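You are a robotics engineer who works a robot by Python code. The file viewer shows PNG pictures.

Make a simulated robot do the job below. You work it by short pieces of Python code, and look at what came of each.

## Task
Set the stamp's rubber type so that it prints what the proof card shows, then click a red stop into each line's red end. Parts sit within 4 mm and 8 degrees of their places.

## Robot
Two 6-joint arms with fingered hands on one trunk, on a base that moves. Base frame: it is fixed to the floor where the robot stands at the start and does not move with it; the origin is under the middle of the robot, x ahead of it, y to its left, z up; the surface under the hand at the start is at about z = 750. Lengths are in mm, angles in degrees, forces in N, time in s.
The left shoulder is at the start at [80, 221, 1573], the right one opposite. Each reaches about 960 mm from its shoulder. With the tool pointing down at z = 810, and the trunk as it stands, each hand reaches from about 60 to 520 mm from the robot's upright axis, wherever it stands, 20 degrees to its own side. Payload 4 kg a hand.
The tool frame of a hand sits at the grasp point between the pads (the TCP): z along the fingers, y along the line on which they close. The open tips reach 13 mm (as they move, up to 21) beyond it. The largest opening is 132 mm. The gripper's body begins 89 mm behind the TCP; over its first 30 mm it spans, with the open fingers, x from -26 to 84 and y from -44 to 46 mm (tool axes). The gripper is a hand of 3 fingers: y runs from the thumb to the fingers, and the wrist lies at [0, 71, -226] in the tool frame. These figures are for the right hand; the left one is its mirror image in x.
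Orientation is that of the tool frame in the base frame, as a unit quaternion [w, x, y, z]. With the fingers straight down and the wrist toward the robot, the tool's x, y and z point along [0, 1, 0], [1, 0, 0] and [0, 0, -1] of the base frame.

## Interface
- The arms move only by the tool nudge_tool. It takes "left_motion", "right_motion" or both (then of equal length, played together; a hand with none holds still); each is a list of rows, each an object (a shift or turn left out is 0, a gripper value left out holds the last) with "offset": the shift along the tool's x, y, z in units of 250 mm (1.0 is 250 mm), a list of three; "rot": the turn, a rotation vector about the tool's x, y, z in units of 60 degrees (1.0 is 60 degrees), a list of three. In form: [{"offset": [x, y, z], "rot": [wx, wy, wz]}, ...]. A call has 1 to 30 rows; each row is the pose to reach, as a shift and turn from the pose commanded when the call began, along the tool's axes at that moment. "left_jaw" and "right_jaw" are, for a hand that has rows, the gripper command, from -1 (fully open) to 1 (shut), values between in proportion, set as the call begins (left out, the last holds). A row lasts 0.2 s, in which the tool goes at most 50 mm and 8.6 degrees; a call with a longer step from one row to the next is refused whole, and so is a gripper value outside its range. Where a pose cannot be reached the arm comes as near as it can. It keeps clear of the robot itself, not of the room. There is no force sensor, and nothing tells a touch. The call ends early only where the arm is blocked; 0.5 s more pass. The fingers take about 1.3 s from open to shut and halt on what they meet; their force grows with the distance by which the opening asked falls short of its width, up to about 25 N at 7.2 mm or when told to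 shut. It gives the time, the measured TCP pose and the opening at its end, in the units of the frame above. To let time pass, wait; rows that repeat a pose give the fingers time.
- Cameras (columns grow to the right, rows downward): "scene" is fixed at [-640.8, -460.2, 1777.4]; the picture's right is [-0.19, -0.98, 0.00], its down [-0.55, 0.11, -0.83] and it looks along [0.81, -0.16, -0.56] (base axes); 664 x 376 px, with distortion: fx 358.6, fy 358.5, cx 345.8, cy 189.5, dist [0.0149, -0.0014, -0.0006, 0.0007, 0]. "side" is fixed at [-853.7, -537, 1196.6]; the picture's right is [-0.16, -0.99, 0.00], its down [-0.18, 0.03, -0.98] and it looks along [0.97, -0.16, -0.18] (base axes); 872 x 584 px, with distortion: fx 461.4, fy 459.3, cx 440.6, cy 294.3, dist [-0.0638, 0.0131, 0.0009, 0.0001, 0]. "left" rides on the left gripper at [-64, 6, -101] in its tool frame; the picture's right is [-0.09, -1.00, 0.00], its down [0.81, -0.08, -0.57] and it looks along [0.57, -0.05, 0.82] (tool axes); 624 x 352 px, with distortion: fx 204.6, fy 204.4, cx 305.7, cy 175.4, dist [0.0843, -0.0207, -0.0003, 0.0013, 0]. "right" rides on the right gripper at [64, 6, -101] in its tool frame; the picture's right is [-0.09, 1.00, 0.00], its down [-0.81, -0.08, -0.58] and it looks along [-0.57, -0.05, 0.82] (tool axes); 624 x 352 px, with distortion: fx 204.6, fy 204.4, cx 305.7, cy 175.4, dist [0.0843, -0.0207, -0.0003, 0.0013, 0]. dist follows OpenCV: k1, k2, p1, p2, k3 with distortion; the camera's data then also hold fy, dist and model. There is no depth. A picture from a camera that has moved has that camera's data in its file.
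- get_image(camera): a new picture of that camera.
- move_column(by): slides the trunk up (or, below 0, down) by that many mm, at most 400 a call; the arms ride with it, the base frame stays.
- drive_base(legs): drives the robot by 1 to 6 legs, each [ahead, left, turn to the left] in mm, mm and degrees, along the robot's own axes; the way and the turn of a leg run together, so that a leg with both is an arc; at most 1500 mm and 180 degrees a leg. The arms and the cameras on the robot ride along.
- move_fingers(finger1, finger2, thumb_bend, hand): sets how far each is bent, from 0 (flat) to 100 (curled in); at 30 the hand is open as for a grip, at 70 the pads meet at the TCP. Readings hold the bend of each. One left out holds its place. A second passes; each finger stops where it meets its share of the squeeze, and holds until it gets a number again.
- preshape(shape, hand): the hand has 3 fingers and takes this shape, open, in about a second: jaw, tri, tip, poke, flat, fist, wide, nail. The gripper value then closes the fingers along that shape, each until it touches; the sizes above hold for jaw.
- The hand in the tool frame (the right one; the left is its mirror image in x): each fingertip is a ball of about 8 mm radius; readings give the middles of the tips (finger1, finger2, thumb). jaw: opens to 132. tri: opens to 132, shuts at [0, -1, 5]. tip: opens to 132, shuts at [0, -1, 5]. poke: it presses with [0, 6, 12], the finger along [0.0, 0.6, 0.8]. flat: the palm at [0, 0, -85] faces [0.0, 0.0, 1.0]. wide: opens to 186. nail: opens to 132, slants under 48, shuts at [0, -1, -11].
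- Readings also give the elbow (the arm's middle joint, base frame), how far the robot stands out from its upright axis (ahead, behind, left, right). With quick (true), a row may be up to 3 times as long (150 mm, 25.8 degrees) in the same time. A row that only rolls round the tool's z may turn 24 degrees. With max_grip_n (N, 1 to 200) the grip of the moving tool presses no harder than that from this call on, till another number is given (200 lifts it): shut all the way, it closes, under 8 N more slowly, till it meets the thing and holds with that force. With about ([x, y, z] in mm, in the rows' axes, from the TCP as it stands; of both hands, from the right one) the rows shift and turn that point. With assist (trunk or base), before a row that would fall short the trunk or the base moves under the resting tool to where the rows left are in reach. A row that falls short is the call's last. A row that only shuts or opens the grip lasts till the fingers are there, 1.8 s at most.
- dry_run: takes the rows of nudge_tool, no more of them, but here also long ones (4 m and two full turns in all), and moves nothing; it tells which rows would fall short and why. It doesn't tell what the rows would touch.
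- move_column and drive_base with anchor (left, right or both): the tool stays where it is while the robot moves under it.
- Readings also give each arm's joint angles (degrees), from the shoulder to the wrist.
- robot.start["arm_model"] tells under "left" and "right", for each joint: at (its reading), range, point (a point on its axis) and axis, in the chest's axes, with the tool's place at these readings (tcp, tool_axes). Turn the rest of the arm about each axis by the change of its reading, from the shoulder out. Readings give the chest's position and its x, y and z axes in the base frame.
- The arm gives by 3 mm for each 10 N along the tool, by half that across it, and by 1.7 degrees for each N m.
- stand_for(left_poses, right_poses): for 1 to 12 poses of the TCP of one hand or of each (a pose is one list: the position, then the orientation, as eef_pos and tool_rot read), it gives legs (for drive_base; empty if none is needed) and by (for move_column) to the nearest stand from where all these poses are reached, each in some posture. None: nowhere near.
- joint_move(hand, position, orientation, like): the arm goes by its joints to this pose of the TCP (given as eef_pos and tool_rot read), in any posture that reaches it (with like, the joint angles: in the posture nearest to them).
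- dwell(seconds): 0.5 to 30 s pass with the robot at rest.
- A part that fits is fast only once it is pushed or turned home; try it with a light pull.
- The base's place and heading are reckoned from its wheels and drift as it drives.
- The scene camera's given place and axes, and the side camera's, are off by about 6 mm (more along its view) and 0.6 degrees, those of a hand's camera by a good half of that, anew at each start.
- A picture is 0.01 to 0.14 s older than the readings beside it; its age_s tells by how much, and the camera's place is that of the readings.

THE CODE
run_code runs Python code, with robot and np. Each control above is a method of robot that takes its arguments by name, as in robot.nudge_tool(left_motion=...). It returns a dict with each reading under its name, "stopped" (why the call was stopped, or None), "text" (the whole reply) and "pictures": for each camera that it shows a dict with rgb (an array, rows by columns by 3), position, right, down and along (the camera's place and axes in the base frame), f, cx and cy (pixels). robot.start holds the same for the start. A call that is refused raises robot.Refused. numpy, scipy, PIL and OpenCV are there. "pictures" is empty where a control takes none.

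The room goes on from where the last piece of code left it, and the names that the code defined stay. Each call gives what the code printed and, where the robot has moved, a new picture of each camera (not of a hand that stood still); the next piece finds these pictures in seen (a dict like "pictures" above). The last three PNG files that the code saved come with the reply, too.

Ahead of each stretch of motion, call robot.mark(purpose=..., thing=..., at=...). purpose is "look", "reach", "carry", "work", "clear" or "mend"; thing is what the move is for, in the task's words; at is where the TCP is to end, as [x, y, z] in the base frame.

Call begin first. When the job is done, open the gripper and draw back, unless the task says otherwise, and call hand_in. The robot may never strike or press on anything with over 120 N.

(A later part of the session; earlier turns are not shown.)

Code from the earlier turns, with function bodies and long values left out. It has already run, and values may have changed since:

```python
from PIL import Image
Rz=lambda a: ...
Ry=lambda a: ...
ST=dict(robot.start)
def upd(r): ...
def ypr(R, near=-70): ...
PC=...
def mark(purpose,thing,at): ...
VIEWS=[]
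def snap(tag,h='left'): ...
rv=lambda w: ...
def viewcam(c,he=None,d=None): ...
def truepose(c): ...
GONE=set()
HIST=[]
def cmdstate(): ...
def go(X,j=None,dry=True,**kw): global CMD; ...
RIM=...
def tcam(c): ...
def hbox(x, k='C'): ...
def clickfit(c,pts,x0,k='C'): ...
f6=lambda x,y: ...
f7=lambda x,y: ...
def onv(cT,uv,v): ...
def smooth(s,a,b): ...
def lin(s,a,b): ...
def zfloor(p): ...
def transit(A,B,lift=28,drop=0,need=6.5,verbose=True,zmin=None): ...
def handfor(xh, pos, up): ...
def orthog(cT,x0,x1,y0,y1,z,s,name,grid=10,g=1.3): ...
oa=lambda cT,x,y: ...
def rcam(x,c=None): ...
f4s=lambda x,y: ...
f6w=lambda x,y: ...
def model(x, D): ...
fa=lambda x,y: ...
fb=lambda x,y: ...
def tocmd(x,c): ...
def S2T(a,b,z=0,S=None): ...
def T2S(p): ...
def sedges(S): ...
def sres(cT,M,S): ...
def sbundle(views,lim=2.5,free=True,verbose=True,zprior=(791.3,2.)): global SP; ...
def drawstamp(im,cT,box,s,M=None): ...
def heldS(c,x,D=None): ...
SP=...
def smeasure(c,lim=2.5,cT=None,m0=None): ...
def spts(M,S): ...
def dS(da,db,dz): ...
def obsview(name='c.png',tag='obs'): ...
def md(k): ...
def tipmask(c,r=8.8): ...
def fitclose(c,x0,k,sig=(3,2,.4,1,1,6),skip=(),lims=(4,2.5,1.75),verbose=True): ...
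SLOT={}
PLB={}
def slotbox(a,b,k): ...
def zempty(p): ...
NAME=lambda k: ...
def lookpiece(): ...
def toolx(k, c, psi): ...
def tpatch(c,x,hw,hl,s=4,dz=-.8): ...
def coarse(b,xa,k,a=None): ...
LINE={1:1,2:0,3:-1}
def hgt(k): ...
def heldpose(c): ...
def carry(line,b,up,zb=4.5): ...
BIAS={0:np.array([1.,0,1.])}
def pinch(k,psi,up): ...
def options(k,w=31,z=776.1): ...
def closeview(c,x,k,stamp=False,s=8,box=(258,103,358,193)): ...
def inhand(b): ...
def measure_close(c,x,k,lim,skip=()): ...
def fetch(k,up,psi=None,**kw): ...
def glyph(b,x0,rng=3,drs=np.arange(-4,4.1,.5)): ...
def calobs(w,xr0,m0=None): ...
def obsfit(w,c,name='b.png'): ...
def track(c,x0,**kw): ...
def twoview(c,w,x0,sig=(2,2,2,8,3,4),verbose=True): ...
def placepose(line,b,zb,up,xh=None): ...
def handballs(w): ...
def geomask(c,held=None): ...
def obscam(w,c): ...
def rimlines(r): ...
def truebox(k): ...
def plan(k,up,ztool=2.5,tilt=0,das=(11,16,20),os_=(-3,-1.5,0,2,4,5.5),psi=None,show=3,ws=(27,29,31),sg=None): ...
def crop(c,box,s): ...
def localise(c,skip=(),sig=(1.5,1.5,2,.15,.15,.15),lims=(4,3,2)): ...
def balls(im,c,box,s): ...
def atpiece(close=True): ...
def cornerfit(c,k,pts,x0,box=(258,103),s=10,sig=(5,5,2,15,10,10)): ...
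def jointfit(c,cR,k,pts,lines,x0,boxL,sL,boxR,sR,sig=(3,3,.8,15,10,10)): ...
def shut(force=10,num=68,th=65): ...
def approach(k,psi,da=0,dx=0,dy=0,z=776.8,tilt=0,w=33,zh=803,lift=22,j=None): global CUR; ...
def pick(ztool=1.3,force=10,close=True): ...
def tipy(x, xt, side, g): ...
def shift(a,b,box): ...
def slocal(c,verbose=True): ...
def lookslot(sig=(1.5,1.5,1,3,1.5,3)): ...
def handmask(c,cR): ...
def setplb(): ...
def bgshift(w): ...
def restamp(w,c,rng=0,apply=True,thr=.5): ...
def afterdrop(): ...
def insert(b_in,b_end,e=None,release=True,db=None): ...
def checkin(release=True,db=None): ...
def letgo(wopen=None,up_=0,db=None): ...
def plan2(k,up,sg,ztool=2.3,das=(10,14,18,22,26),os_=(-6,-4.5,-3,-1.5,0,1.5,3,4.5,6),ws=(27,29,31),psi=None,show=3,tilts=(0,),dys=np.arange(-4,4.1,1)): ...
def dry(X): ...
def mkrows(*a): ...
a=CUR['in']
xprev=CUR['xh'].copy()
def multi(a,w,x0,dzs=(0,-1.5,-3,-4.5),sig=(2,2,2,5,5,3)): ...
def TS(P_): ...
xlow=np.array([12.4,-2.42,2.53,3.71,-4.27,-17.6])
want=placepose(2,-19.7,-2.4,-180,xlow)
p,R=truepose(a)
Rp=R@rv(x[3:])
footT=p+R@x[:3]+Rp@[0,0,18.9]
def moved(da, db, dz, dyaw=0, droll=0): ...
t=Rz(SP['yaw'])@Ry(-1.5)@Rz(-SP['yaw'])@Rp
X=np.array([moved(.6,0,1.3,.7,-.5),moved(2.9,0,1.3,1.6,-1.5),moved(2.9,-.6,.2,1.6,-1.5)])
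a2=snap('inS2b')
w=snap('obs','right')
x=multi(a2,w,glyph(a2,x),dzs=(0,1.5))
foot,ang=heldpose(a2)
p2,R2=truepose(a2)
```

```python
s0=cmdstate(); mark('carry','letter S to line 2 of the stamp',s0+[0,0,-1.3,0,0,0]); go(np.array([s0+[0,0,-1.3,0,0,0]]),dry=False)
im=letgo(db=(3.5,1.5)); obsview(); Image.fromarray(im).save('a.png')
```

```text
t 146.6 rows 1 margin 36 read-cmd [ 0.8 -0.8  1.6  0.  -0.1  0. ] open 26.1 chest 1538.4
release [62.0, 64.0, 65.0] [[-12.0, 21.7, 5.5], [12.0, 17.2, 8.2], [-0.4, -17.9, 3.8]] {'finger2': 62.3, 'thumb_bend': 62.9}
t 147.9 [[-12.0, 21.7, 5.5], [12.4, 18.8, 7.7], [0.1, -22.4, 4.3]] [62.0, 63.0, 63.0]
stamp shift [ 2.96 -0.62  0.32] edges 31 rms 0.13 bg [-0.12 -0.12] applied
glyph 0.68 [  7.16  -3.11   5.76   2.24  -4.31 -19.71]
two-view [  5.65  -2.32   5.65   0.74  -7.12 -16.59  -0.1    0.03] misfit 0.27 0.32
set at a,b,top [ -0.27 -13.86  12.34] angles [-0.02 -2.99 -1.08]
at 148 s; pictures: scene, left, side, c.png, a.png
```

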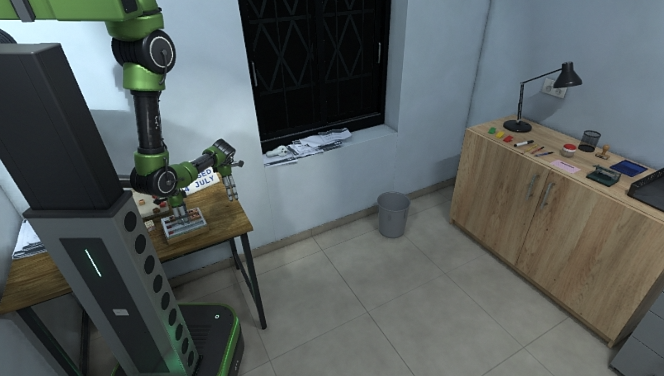

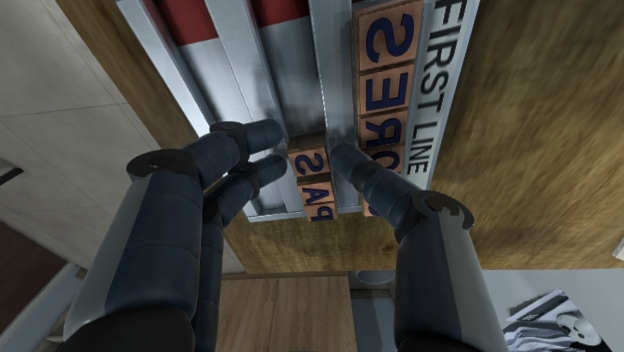

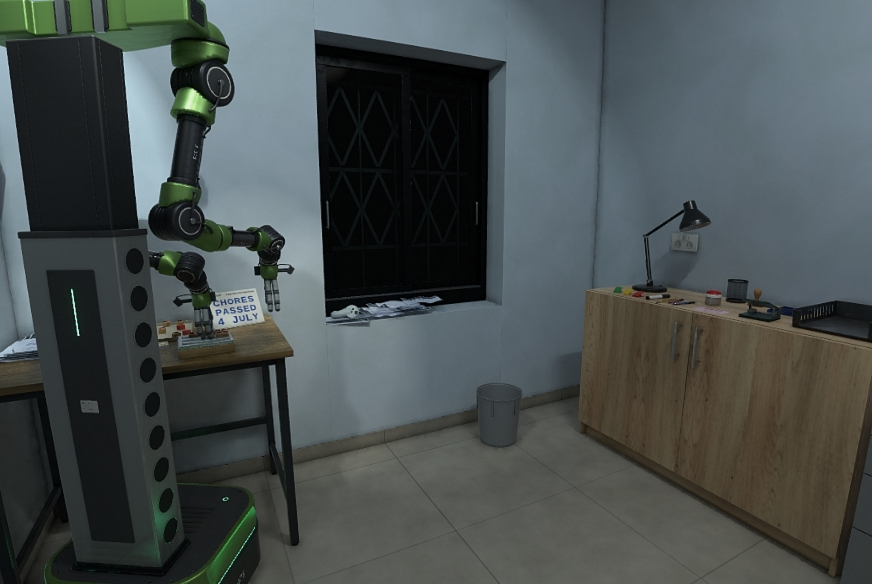

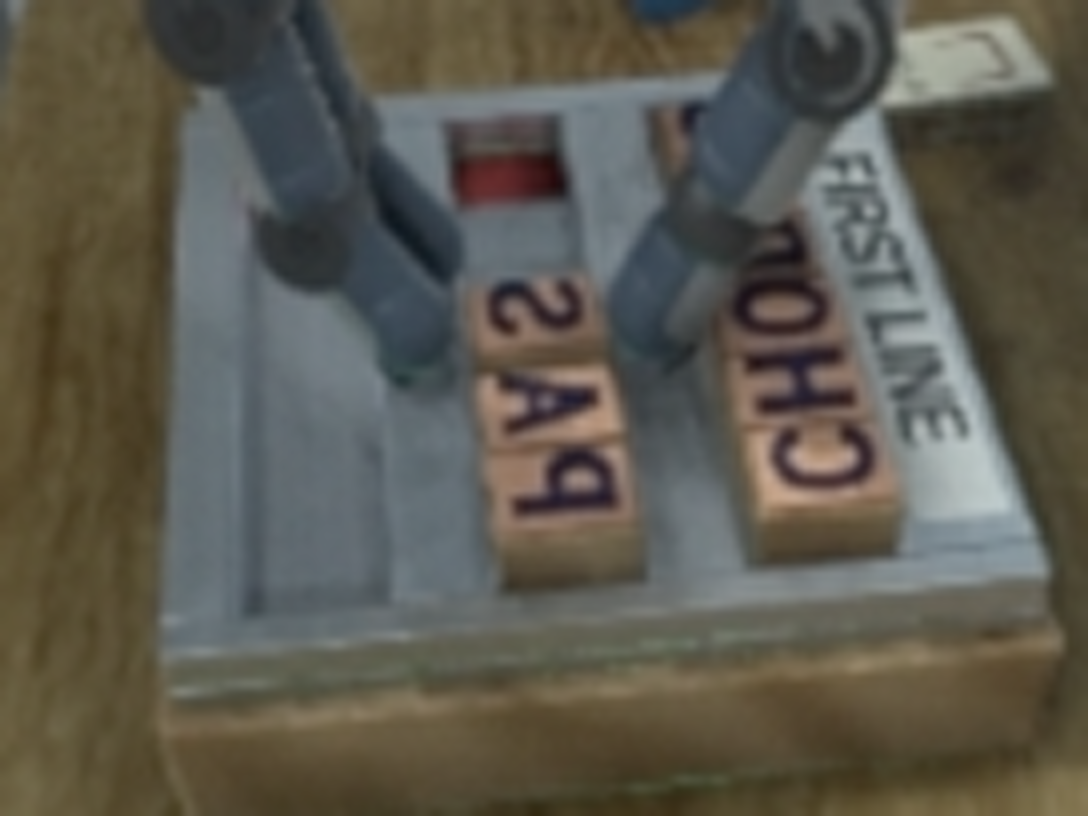

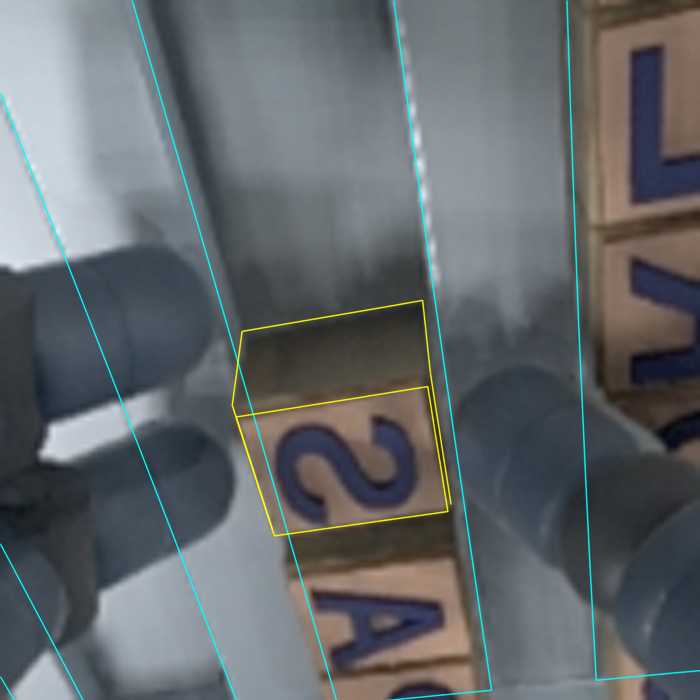

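```python
def letgo(wopen=None,up_=0,db=None):
    k=CUR['k']; ln,up=CUR['line'],CUR['up']
    mark('clear',NAME(k),cmdstate()+[0,0,22,0,0,0])
    fi=1 if CUR['da']<0 else 0; bd=ST['left_bend']; T=ST['left_fingertips']
    d1,d2=db or ((2.5,.9 if ln>1 else 2) if up!=0 else (.6 if ln>1 else 2,2))
    kw={'finger%d'%(fi+1):round(float(bd[fi]-d1),1),'thumb_bend':round(float(min(bd[2],CUR.get('th',99))-d2),1)}; print('release',bd,T,kw)
    upd(robot.move_fingers(hand='left',**kw)); print('t',ST['clock'],ST['left_fingertips'],ST['left_bend'])
    return afterdrop()
def shut(force=10,num=68,th=64.5):
    f='finger2' if CUR['da']<0 else 'finger1'; kw={f:num,'thumb_bend':th}; CUR['th']=th
    if CUR.get('idle'): kw['finger1' if f=='finger2' else 'finger2']=CUR['idle']
    upd(robot.move_fingers(hand='left',**kw)); print('t',ST['clock'],ST['left_fingertips'],ST['left_bend'])
    return inhand(snap('grip'+CUR['k']))
def carry(line,b,up,zb=4.5,creep=(0,1,0,2.5,0,0)):
    k=CUR['k']; CUR.update(line=line,b=b,up=up); CUR['xh']=CUR['xh']+creep; T=placepose(line,b,zb,up)
    Tc=T.copy(); Tc[:3]-=BIAS.get(up,np.zeros(3))
    mark('carry',f'{NAME(k)} to line {line} of the stamp',placepose(line,b,-2,up))
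    s0=cmdstate(); go(transit(s0,Tc,lift=811-s0[2],drop=max(836-Tc[2],0))); GONE.add(k)
    c=lookslot(); print(c['tips'].tolist(),c['bend']); return c
def align(b,z=1.8):
    c=CUR['low']; X=tocmd(placepose(CUR['line'],b,z,CUR['up']),c); s0=cmdstate(); mid=(X+s0)/2; mid[:2]=X[:2]*.7+s0[:2]*.3; mid[3:]=X[3:]*.7+s0[3:]*.3
    go(np.array([mid,X]),dry=False); return lookslot()
def insert(b_in,b_end,e=2.3,release=True,db=None):
    k=CUR['k']; c=CUR['low']; ln,up=CUR['line'],CUR['up']; f,_=heldpose(c)
    P_=lambda b,z:tocmd(placepose(ln,b,z,up),c)
    X=([P_(b_in,min(f[2],3.3))] if f[2]>3 else [])+[P_(b_in,min(1.5,f[2])),P_(b_in,-e*.7)]; n=int(np.ceil(abs(b_end-b_in)/4.5)); 
    X+=[P_(b_in+(b_end-b_in)*t,-e) for t in (np.sin(np.linspace(0,1,n+2)[1:]*np.pi/2) if n else [1])]
    go(np.array(X)); return checkin(release,db)
def checkin(release=True,db=None):
    k=CUR['k']; c=CUR['low']; ln,up=CUR['line'],CUR['up']
    a=snap('in'+k); viewcam(a); w=snap('obs','right'); a['held']=c['held']; restamp(w,a,rng=1.5); a['placed']=list(PLB.values()); slocal(a,False)
    x0=CUR['xh'].copy(); x=track(a,x0,sig=(1,1,.5,1,1,2),lims=(2.5,1.75),skip=('bot',))
    if k[0] not in 'rs': x=multi(a,w,x,dzs=(0,-2),sig=(1.5,1.5,1.5,3,3,3))
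    CUR['xh']=x; foot,ang=heldpose(a); foot=foot-[LINE[ln]*SP['pitch'],0,0]; print('slip',(x-x0).round(1),'foot',foot,'angles',ang-[up,0,0])
    ok=abs(foot[0])<1.2 and foot[2]<-.9 and (np.abs(ang-[up,0,0])<[4,6,4]).all(); CUR['in']=a; CUR['bfinal']=foot[1]
    ims=[closeview(a,x,k,True,s=5,box=(240,70,380,210))]
    if ok and release: ims.append(letgo(db=db)); obsview()
    else: print('NOT RELEASED'); obsfit(w,a,'c.png')
    Image.fromarray(np.hstack(ims)).save('a.png'); return ok
plan2('S3',0,1,os_=(-4.5,),das=(18,20,22),show=3)
fetch('S3',0,psi=PC['S3'][2],da=20,dx=1.4,dy=0,w=30,ztool=1.9,close=True)
```

```text
S3 0 1.1 {'da': 18, 'dx': 1.4, 'dy': 1.0, 'w': 31, 'ztool': 2.3, 'tilt': 0} rimF swept 1.2 own 2.1 psi -136.0 margin [44.] wall 62
S3 0 1.1 {'da': 20, 'dx': 1.4, 'dy': -1.0, 'w': 27, 'ztool': 2.3, 'tilt': 0} rimF swept 1.3 own 2.0 psi -134.0 margin [43.] wall 58
S3 0 1.1 {'da': 22, 'dx': 1.4, 'dy': 0.0, 'w': 31, 'ztool': 2.3, 'tilt': 0} rimF swept 1.3 own 2.5 psi -132.0 margin [43.] wall 57
planned [1065.26  106.56  776.45 -133.85    0.      0.  ] ('rimF', 0.9)
transit (0, 1, 0, 0) margin 39.5 wall 59 rows 15
t 151.6 rows 15 margin 36 read-cmd [ 0.7  0.6  0.3  0.1  0.1 -0.1] open 30.7 chest 1537.2
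S3 moved [ 1.1  0.5 -0.1] n 14 rms 0.41 true-cmd [-1.1  0.6  1.6] d [-1.71 -0.61  0.38  0.16  0.09 -0.03]
clearance ('rimF', 0.2)
t 152.8 rows 4 margin 43 read-cmd [-0.7  0.4  2.7  0.3  0.2  0.1] open 30.6 chest 1537.3
{'r1': 7, 'r2': 6, 'F': 7} d [-1.76  0.21  0.48  0.07  0.01  0.04] p0 [1066.9  106.7  777. ] true [1065.1  106.9  777.5] sd [0.22 0.44 0.51 0.09 0.12 0.08]
in hand [-0.48 -0.9   3.2  -0.15 -0.01 20.11] n 30 rms 0.24
too high by 1.0
t 154.2 [[-12.0, 15.3, 6.9], [11.8, 23.0, 5.6], [-0.1, -20.7, 4.6]] [65.0, 61.0, 64.0]
coarse 0.96 [-0.65 -0.43  3.2  -0.15 -0.01 20.11]
in hand [-1.08 -0.62  2.97 -0.1   0.37 20.13] n 23 rms 0.23
at 154 s; pictures: scene, left, side, a.png
```

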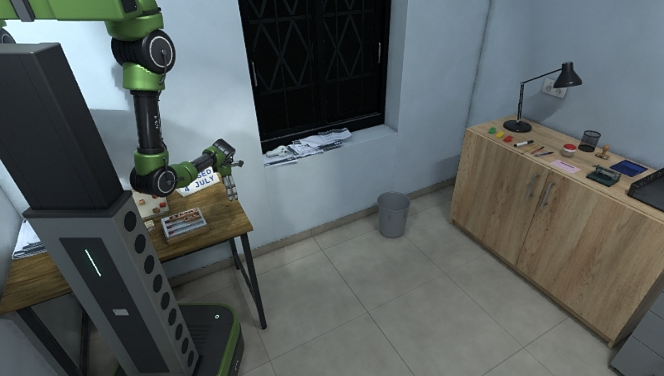

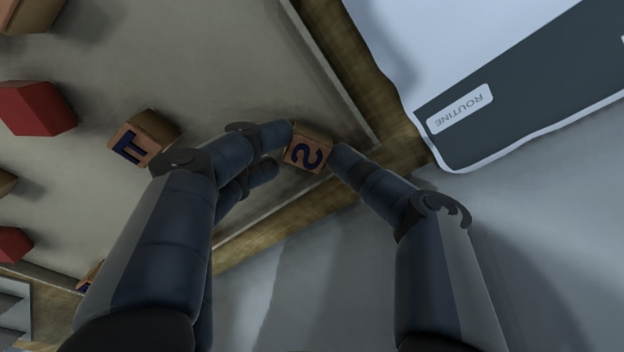

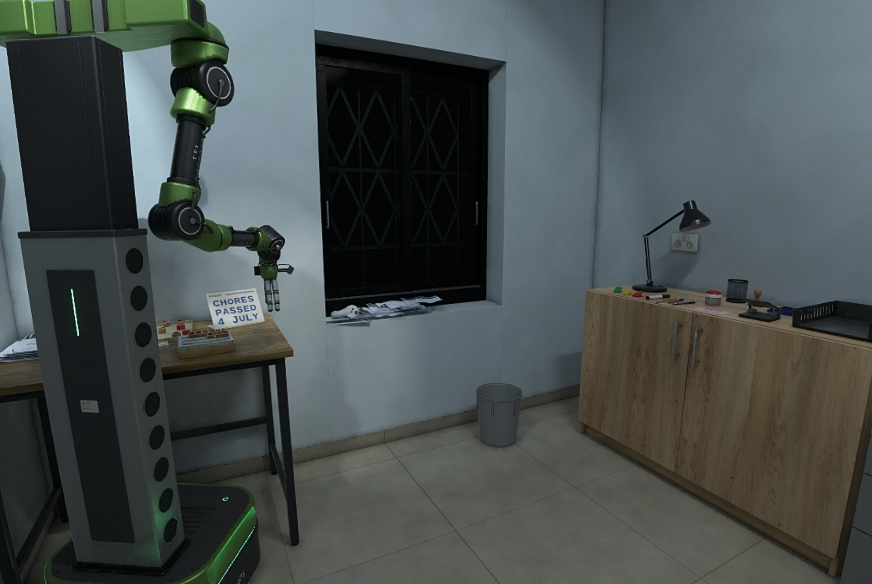

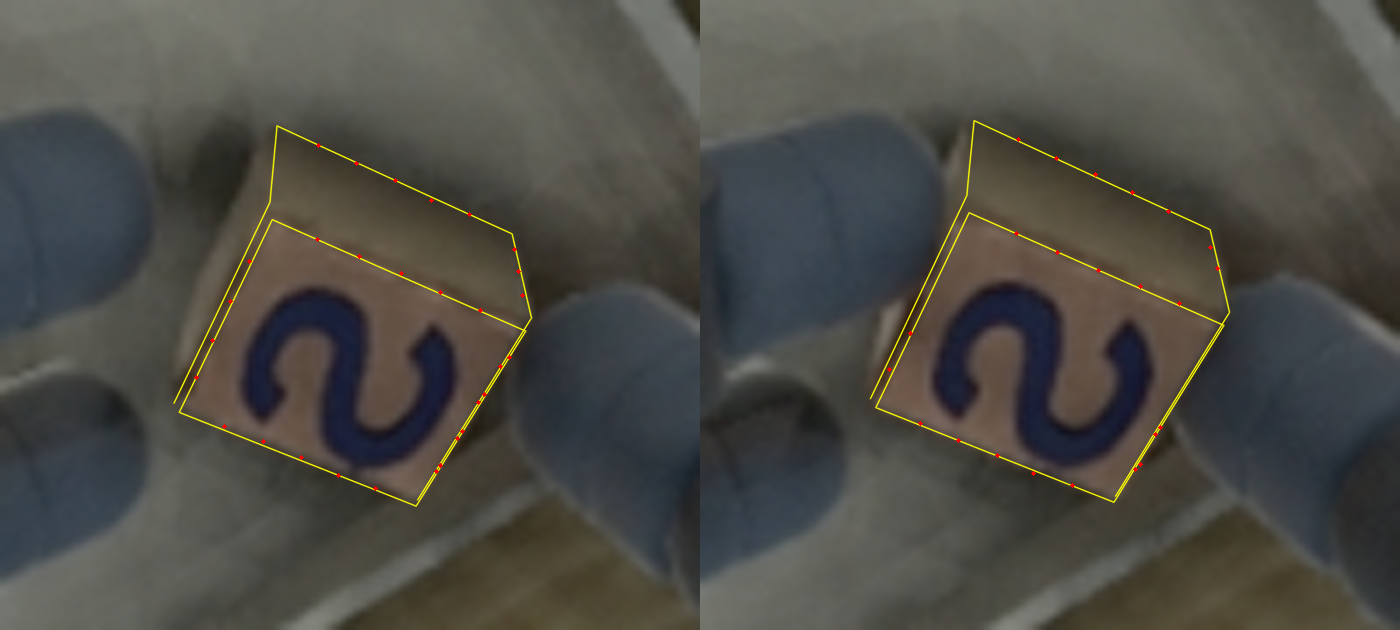

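```python
carry(2,10.5,0,zb=4.5);
```

```text
transit (0, 1, 12, 0) margin 8.8 wall 57 rows 26
t 159.9 rows 26 margin 9 read-cmd [-0.4 -2.6  1.3 -0.1 -0.1  0. ] open 22.2 chest 1536.8
stamp shift [ 0.02  0.2  -0.06] edges 37 rms 0.19 bg [ 0.12 -0.12] 
stamp edges 25 rms 0.12 d [ 1.33  0.53  0.2  -0.   -0.07 -0.08] sd [0.17 0.22 0.14]
glyph 0.97 [-1.26  1.6   3.02  2.4   0.37 19.83]
two-view [-1.68  1.69  2.32  1.76  1.16 19.6  -0.36  0.13] misfit 0.14 0.28
foot a,b,z [ 2.37 10.1   5.62] angles [ 0.33  0.83 -0.59] true-cmd [ 1.42 -2.27  2.41]
[[-11.6, 17.5, 7.2], [11.8, 23.0, 5.6], [0.9, -17.9, 4.6]] [64.0, 61.0, 65.0]
at 160 s; pictures: scene, left, side, a.png, b.png
```

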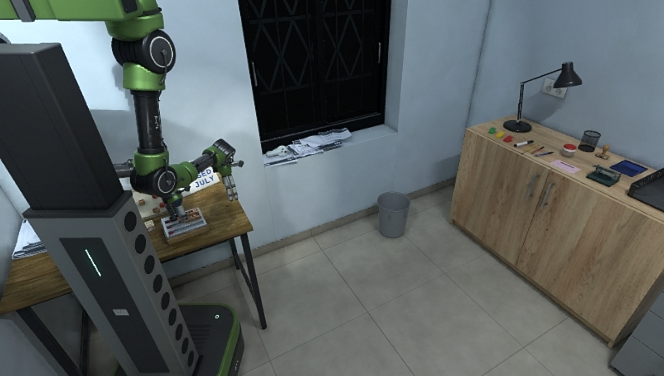

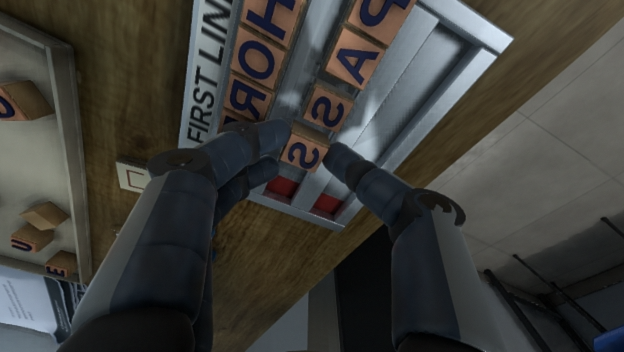

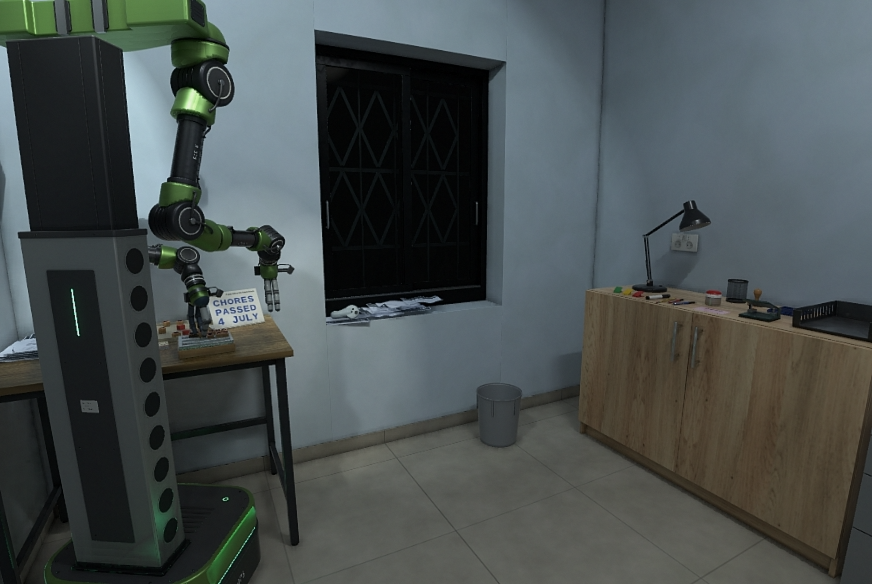

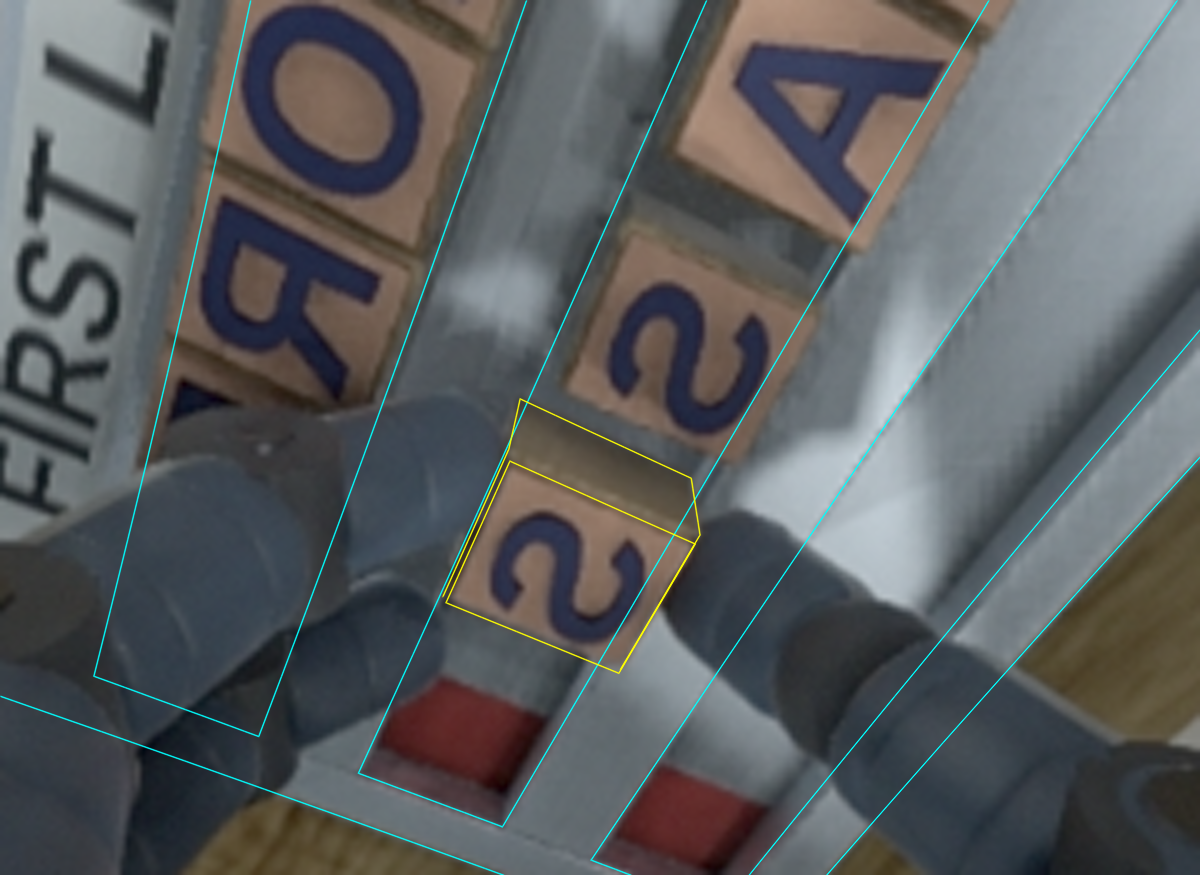

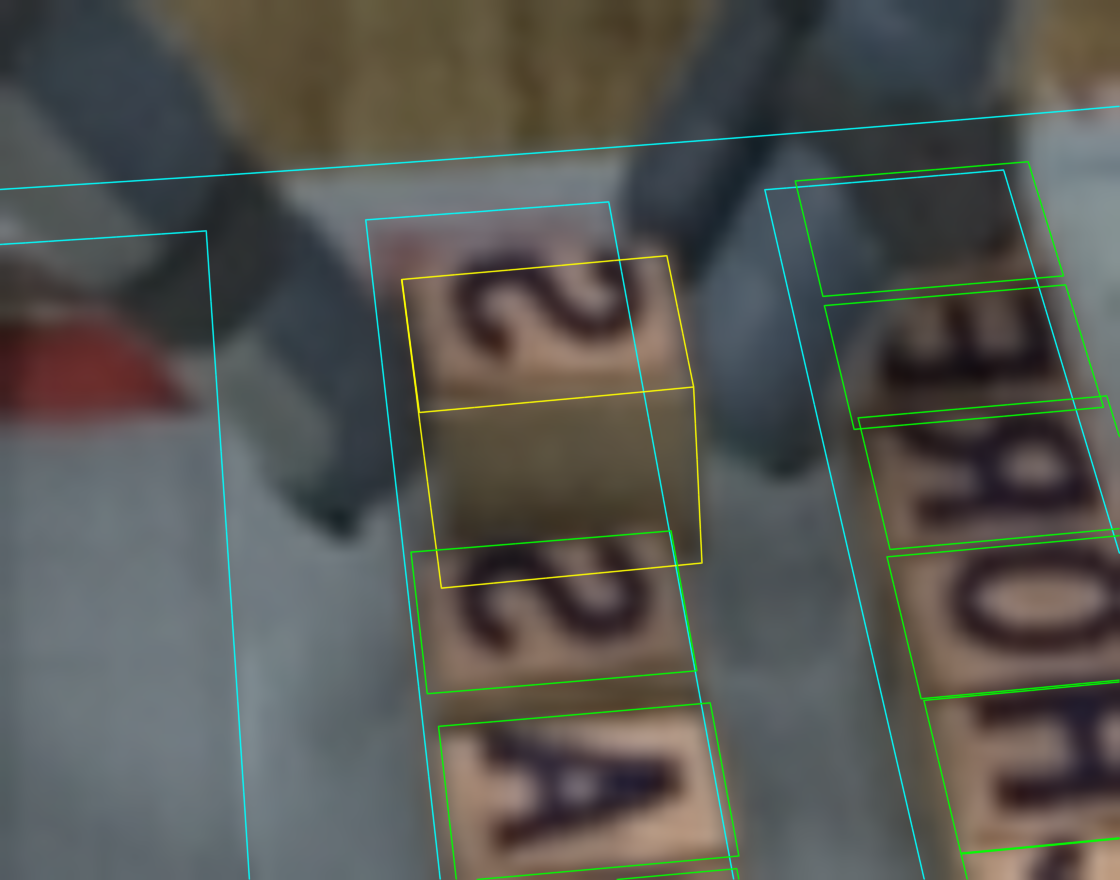

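```python
A0=0.05
insert(9.2,0.4,e=2.2)
```

```text
t 161.6 rows 6 margin 45 read-cmd [ 0.5 -0.6  1.   0.2 -0.1 -0.1] open 22.2 chest 1536.8
stamp shift [-0.05 -0.1  -0.05] edges 35 rms 0.22 bg [ 0.   -0.12] 
glyph 0.98 [-1.68  1.69  2.32  1.76  1.16 19.4 ]
0 two-view [-1.7   1.7   2.25  1.75  2.22 19.41 -0.33  0.1 ] misfit 0.15 0.28
-2 two-view [-1.71  1.7   2.22  1.74  2.19 19.41 -0.33  0.09] misfit 0.15 0.28
slip [-0.   0.  -0.1 -0.   1.1 -0.2] foot [-0.02  1.62 -3.17] angles [0.54 0.88 0.08]
release [64.0, 61.0, 65.0] [[-11.6, 17.5, 7.2], [11.8, 23.0, 5.6], [0.9, -17.9, 4.6]] {'finger1': 63.4, 'thumb_bend': 62.5}
t 162.6 [[-11.8, 19.7, 5.4], [11.8, 23.0, 5.6], [0.1, -22.6, 4.3]] [63.0, 61.0, 62.0]
stamp shift [-0.01 -0.02 -0.05] edges 32 rms 0.2 bg [ 0.   -0.12] 
glyph 0.98 [-2.05  0.74  5.55  1.78  1.33 19.83]
two-view [-2.04  0.85  5.51  1.71  2.98 19.83 -0.21 -0.1 ] misfit 0.15 0.3
set at a,b,top [-0.56  0.5  12.36] angles [0.1  1.63 0.22]
at 163 s; pictures: scene, left, side, c.png, a.png
```

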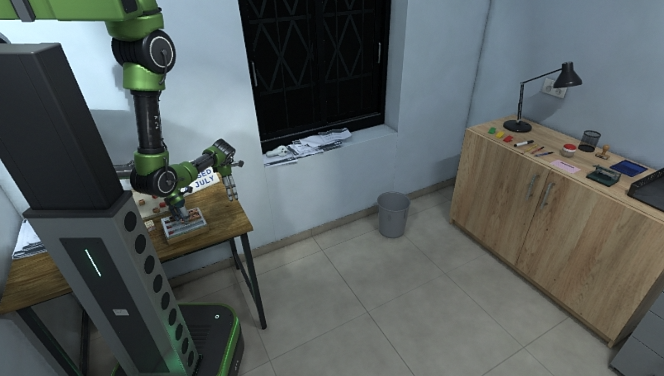

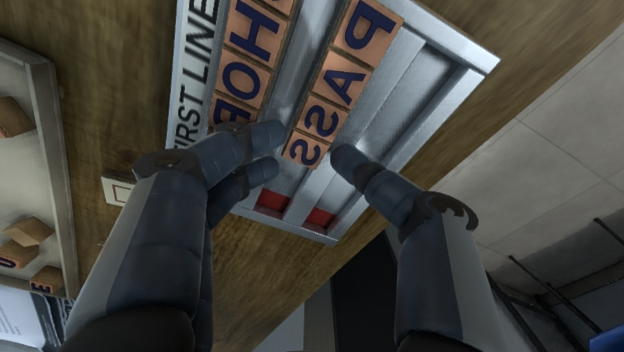

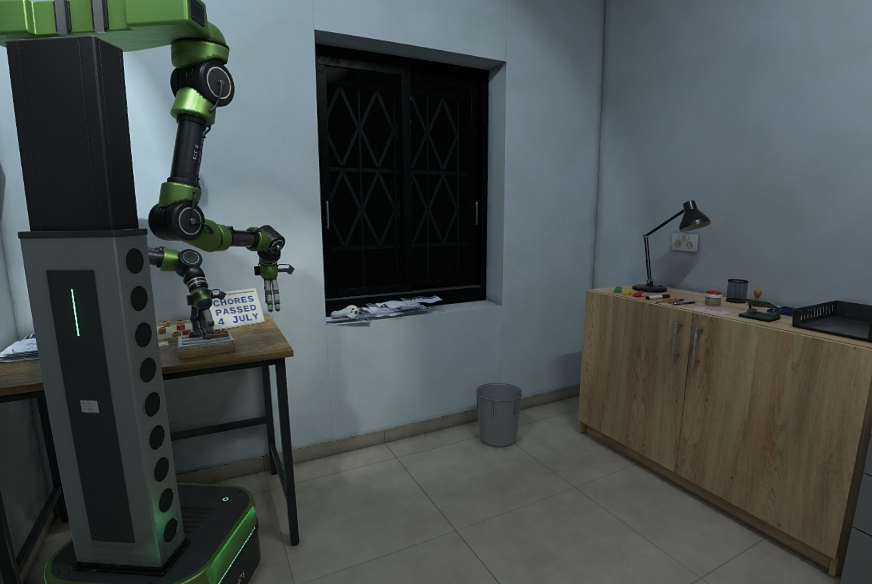

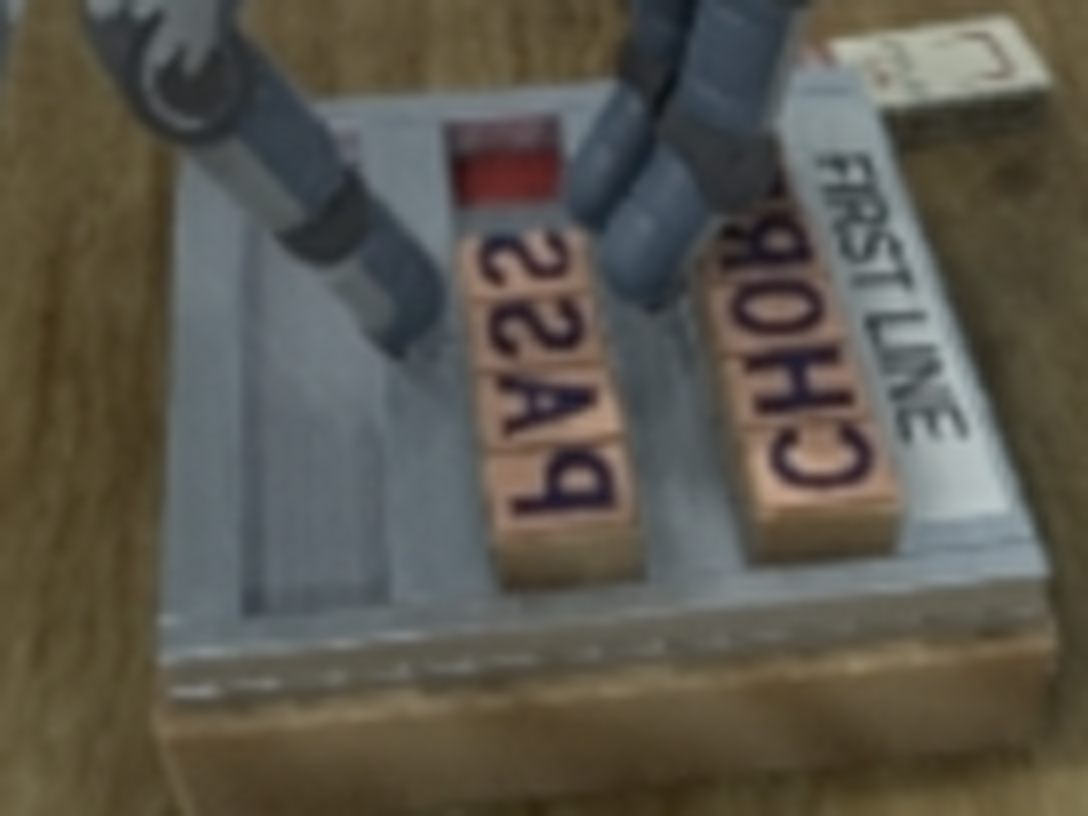

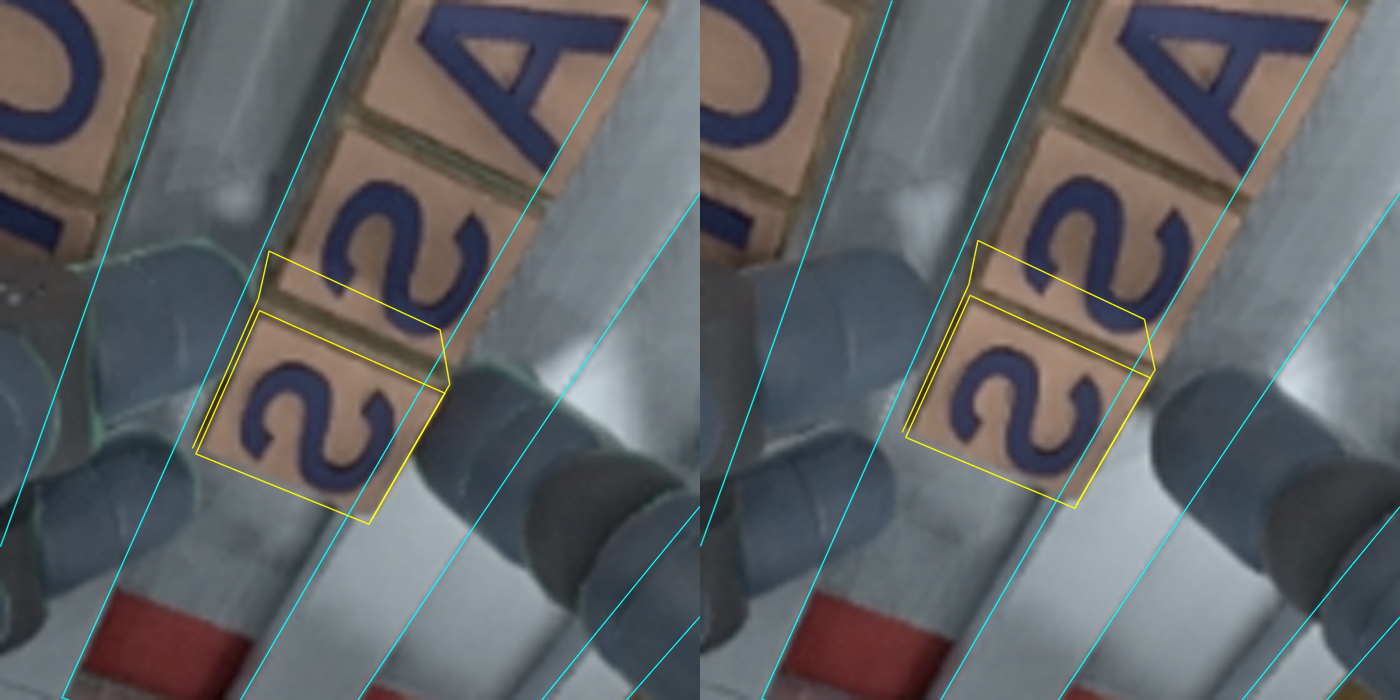

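```python
SLOT['S2']=(0,-19.5); SLOT['A']=(0,-39.6); SLOT['P']=(0,-59.8); setplb()
plan2('E1',0,1,show=4); plan2('E1',-180,1,show=4); plan2('E1',-180,-1,show=4); plan2('E1',0,-1,show=2)
print(PC['E1'],PC['U'])
```

```text
E1 0 -0.1 {'da': 18, 'dx': 5.9, 'dy': 2.0, 'w': 31, 'ztool': 2.3, 'tilt': 0} rimN swept -0.5 own 1.1 psi -166.0 margin [33.] wall 291
E1 0 -0.2 {'da': 18, 'dx': 7.4, 'dy': 2.0, 'w': 31, 'ztool': 2.3, 'tilt': 0} rimN swept -0.4 own 1.1 psi -166.0 margin [33.] wall 291
E1 0 -0.2 {'da': 14, 'dx': 5.9, 'dy': 3.0, 'w': 31, 'ztool': 2.3, 'tilt': 0} rimN swept -0.3 own 0.6 psi -170.0 margin [33.] wall 288
E1 0 -0.2 {'da': 18, 'dx': 5.9, 'dy': 3.0, 'w': 31, 'ztool': 2.3, 'tilt': 0} rimN swept 0.0 own 0.1 psi -166.0 margin [33.] wall 292
E1 -180 0.1 {'da': 18, 'dx': 5.9, 'dy': -4.0, 'w': 31, 'ztool': 2.3, 'tilt': 0} rimN swept -0.4 own 2.3 psi 14.0 margin [8.] wall 170
E1 -180 0.1 {'da': 18, 'dx': 5.9, 'dy': -4.0, 'w': 29, 'ztool': 2.3, 'tilt': 0} rimN swept -0.4 own 1.4 psi 14.0 margin [8.] wall 170
E1 -180 0.1 {'da': 18, 'dx': 5.9, 'dy': -4.0, 'w': 27, 'ztool': 2.3, 'tilt': 0} rimN swept -0.4 own 0.4 psi 14.0 margin [8.] wall 170
E1 -180 0.0 {'da': 18, 'dx': 4.4, 'dy': -4.0, 'w': 31, 'ztool': 2.3, 'tilt': 0} rimN swept -0.3 own 2.3 psi 14.0 margin [8.] wall 170
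E1 -180 -0.6 {'da': -10, 'dx': -2.9, 'dy': -4.0, 'w': 31, 'ztool': 2.3, 'tilt': 0} rimN swept -0.1 own 1.5 psi -14.0 margin [7.] wall 171
E1 -180 -0.6 {'da': -10, 'dx': -2.9, 'dy': -4.0, 'w': 29, 'ztool': 2.3, 'tilt': 0} rimN swept -0.1 own 0.5 psi -14.0 margin [7.] wall 171
E1 -180 -0.6 {'da': -14, 'dx': -1.4, 'dy': -4.0, 'w': 31, 'ztool': 2.3, 'tilt': 0} rimN swept -0.3 own 1.7 psi -18.0 margin [7.] wall 173
E1 -180 -0.7 {'da': -14, 'dx': -1.4, 'dy': -4.0, 'w': 29, 'ztool': 2.3, 'tilt': 0} rimN swept -0.3 own 1.0 psi -18.0 margin [7.] wall 173
E1 0 -0.8 {'da': -10, 'dx': -5.9, 'dy': 3.0, 'w': 31, 'ztool': 2.3, 'tilt': 0} rimN swept -0.6 own 0.9 psi -194.0 margin [30.] wall 260
E1 0 -0.9 {'da': -18, 'dx': -5.9, 'dy': -1.0, 'w': 29, 'ztool': 2.3, 'tilt': 0} rimN swept -1.4 own 3.2 psi -202.0 margin [33.] wall 248
[np.float64(839.1972998867112), np.float64(94.11399841759597), np.float64(175.62922237907895)] [np.float64(866.0530679063215), np.float64(53.583416277166), np.float64(-7.015952750998653)]
at 163 s; pictures: none, as the robot has not moved
```

```python
fetch('E1',-180,psi=PC['E1'][2]-180,da=18,dx=5.9,dy=-4.2,w=31,ztool=2.7,close=False)
a=CUR['at']; p,R=truepose(a); print('rim in tool',((RIM['rimN'][4:8]-p)@R).round(1).tolist(),'thumb',(p+R@a['tips'][2]).round(1))
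```

```text
planned [835.46 100.32 777.25  13.63   0.     0.  ] ('rimN', 3.4)
transit (0, 1, 0, 0) margin 4.7 wall 171 rows 11
t 166.1 rows 11 margin 4 read-cmd [-0.6  1.  -0.2  0.1 -0.1  0.1] open 28.8 chest 1538.0
E1 moved [ 0.3  2.8 -0.3] n 12 rms 0.48 true-cmd [-1.3  1.6  0.3] d [-1.72  0.41  0.31  0.    0.04 -0.  ]
clearance ('rimN', 3.2)
t 167.3 rows 4 margin 5 read-cmd [ 1.2  0.3  0.5  0.5 -0.   0.2] open 30.3 chest 1538.0
{} d [0. 0. 0. 0. 0. 0.] p0 [838.  102.  777.7] true [838.  102.  777.7] sd [1.   1.   1.2  0.12 0.12 0.12]
in hand [-6.11  1.98  3.27 -0.07 -0.01 14.99] n 31 rms 0.34
too high by 0.5
NOT CLOSED [-5.32  0.21  3.17 -0.04  0.02 18.34]
rim in tool [[43.4, -8.2, 12.4], [42.7, -5.1, 12.4], [-271.6, -77.7, 12.5], [-270.9, -80.8, 12.5]] thumb [814.2  96.  773.8]
at 167 s; pictures: scene, left, side, a.png
```

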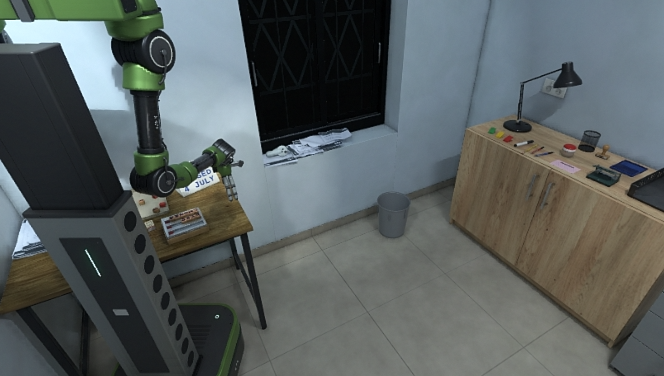

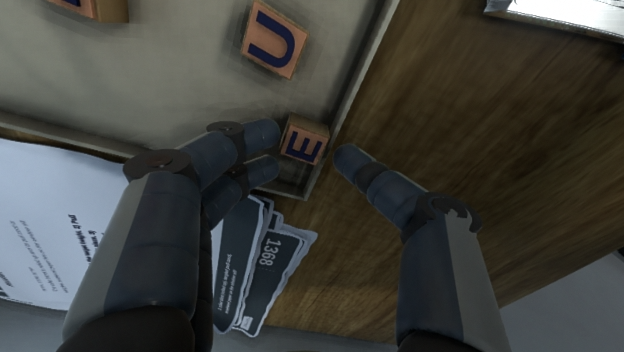

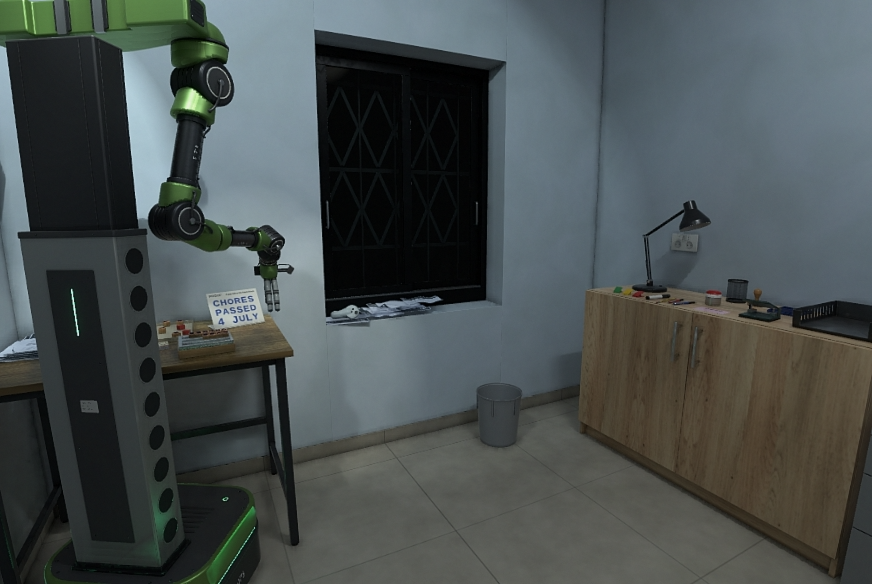

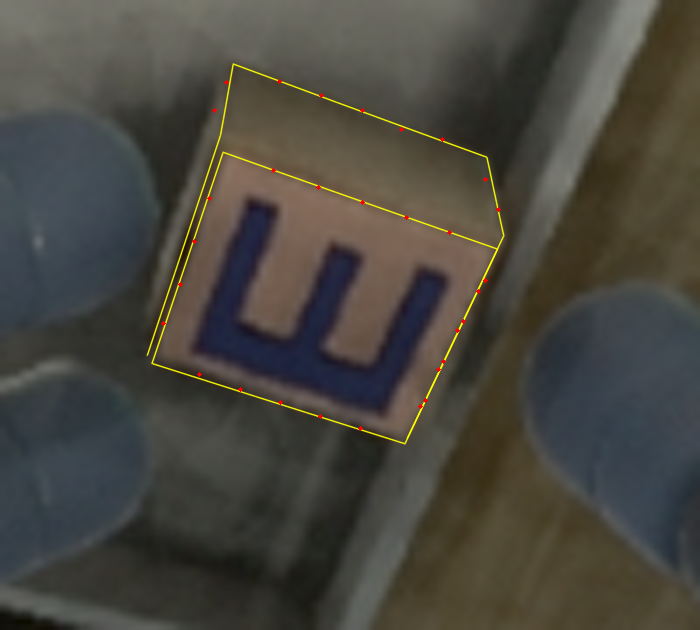

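```python
CUR['idle']=55
im=shut(num=68,th=64); Image.fromarray(im).save('a.png'); print(((CUR['gv']['tips']-CUR['xh'][:3])@rv(CUR['xh'][3:])).round(1).tolist())
```

```text
t 169.2 [[-12.0, 17.9, 7.4], [12.3, 32.2, 4.5], [0.1, -17.6, 3.6]] [64.0, 55.0, 64.0]
coarse 0.94 [-5.83 -0.02  3.27 -0.07 -0.01 14.99]
in hand [-5.95  0.23  3.27  0.59 -0.12 14.63] n 20 rms 0.22
[[-1.4, 18.7, 4.0], [25.7, 26.3, 0.9], [1.3, -18.8, 0.5]]
at 169 s; pictures: scene, left, side, a.png
```

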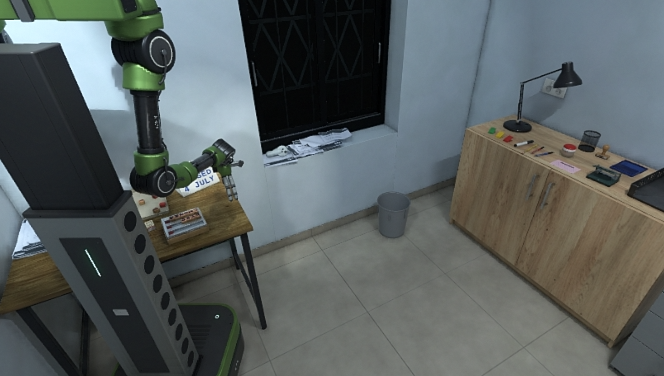

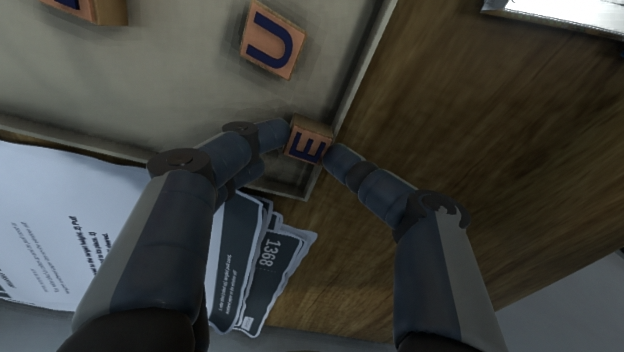

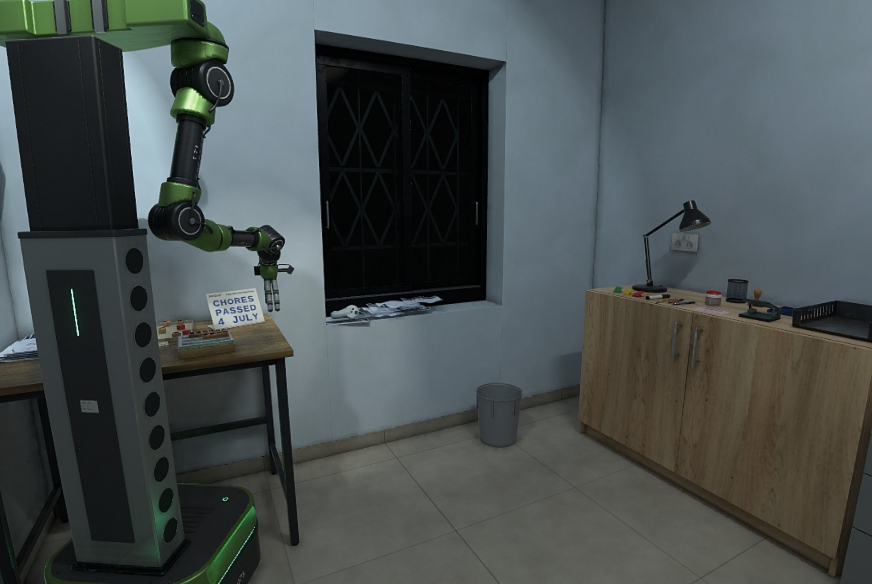

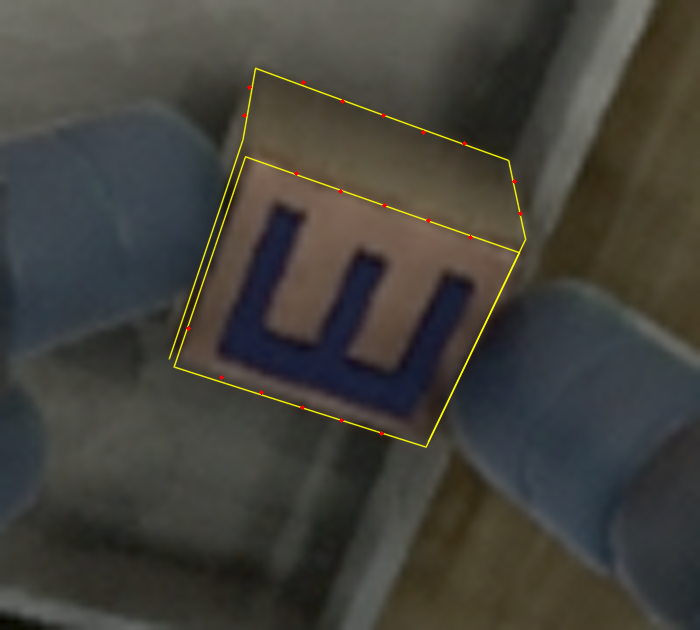

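```python
carry(2,24.5,-180,zb=4.5);
```

```text
transit (0, 1, 6, 0) margin 4.1 wall 169 rows 28
t 175.9 rows 28 margin 3 read-cmd [ 0.3 -0.9  0.7 -0.   0.2  0.1] open 18.1 chest 1539.0
stamp shift [-0.07  0.22 -0.04] edges 35 rms 0.19 bg [ 0.   -0.12] 
stamp edges 21 rms 0.22 d [ 0.51 -0.32  0.48  0.01  0.04  0.03] sd [0.18 0.11 0.2 ]
glyph 0.13 [-9.1   1.36  3.29  3.09 -0.12 15.43]
two-view [-11.55   0.69   6.86  31.93   4.92  26.75   0.4   -0.24] misfit 0.45 0.34
foot a,b,z [ 7.85 28.2   2.85] angles [-12.17  -1.34  29.16] true-cmd [ 1.44 -1.28  1.37]
[[-12.5, 11.7, 6.0], [12.3, 32.2, 4.5], [-0.1, -19.6, 4.3]] [67.0, 55.0, 64.0]
at 176 s; pictures: scene, left, side, a.png, b.png
```

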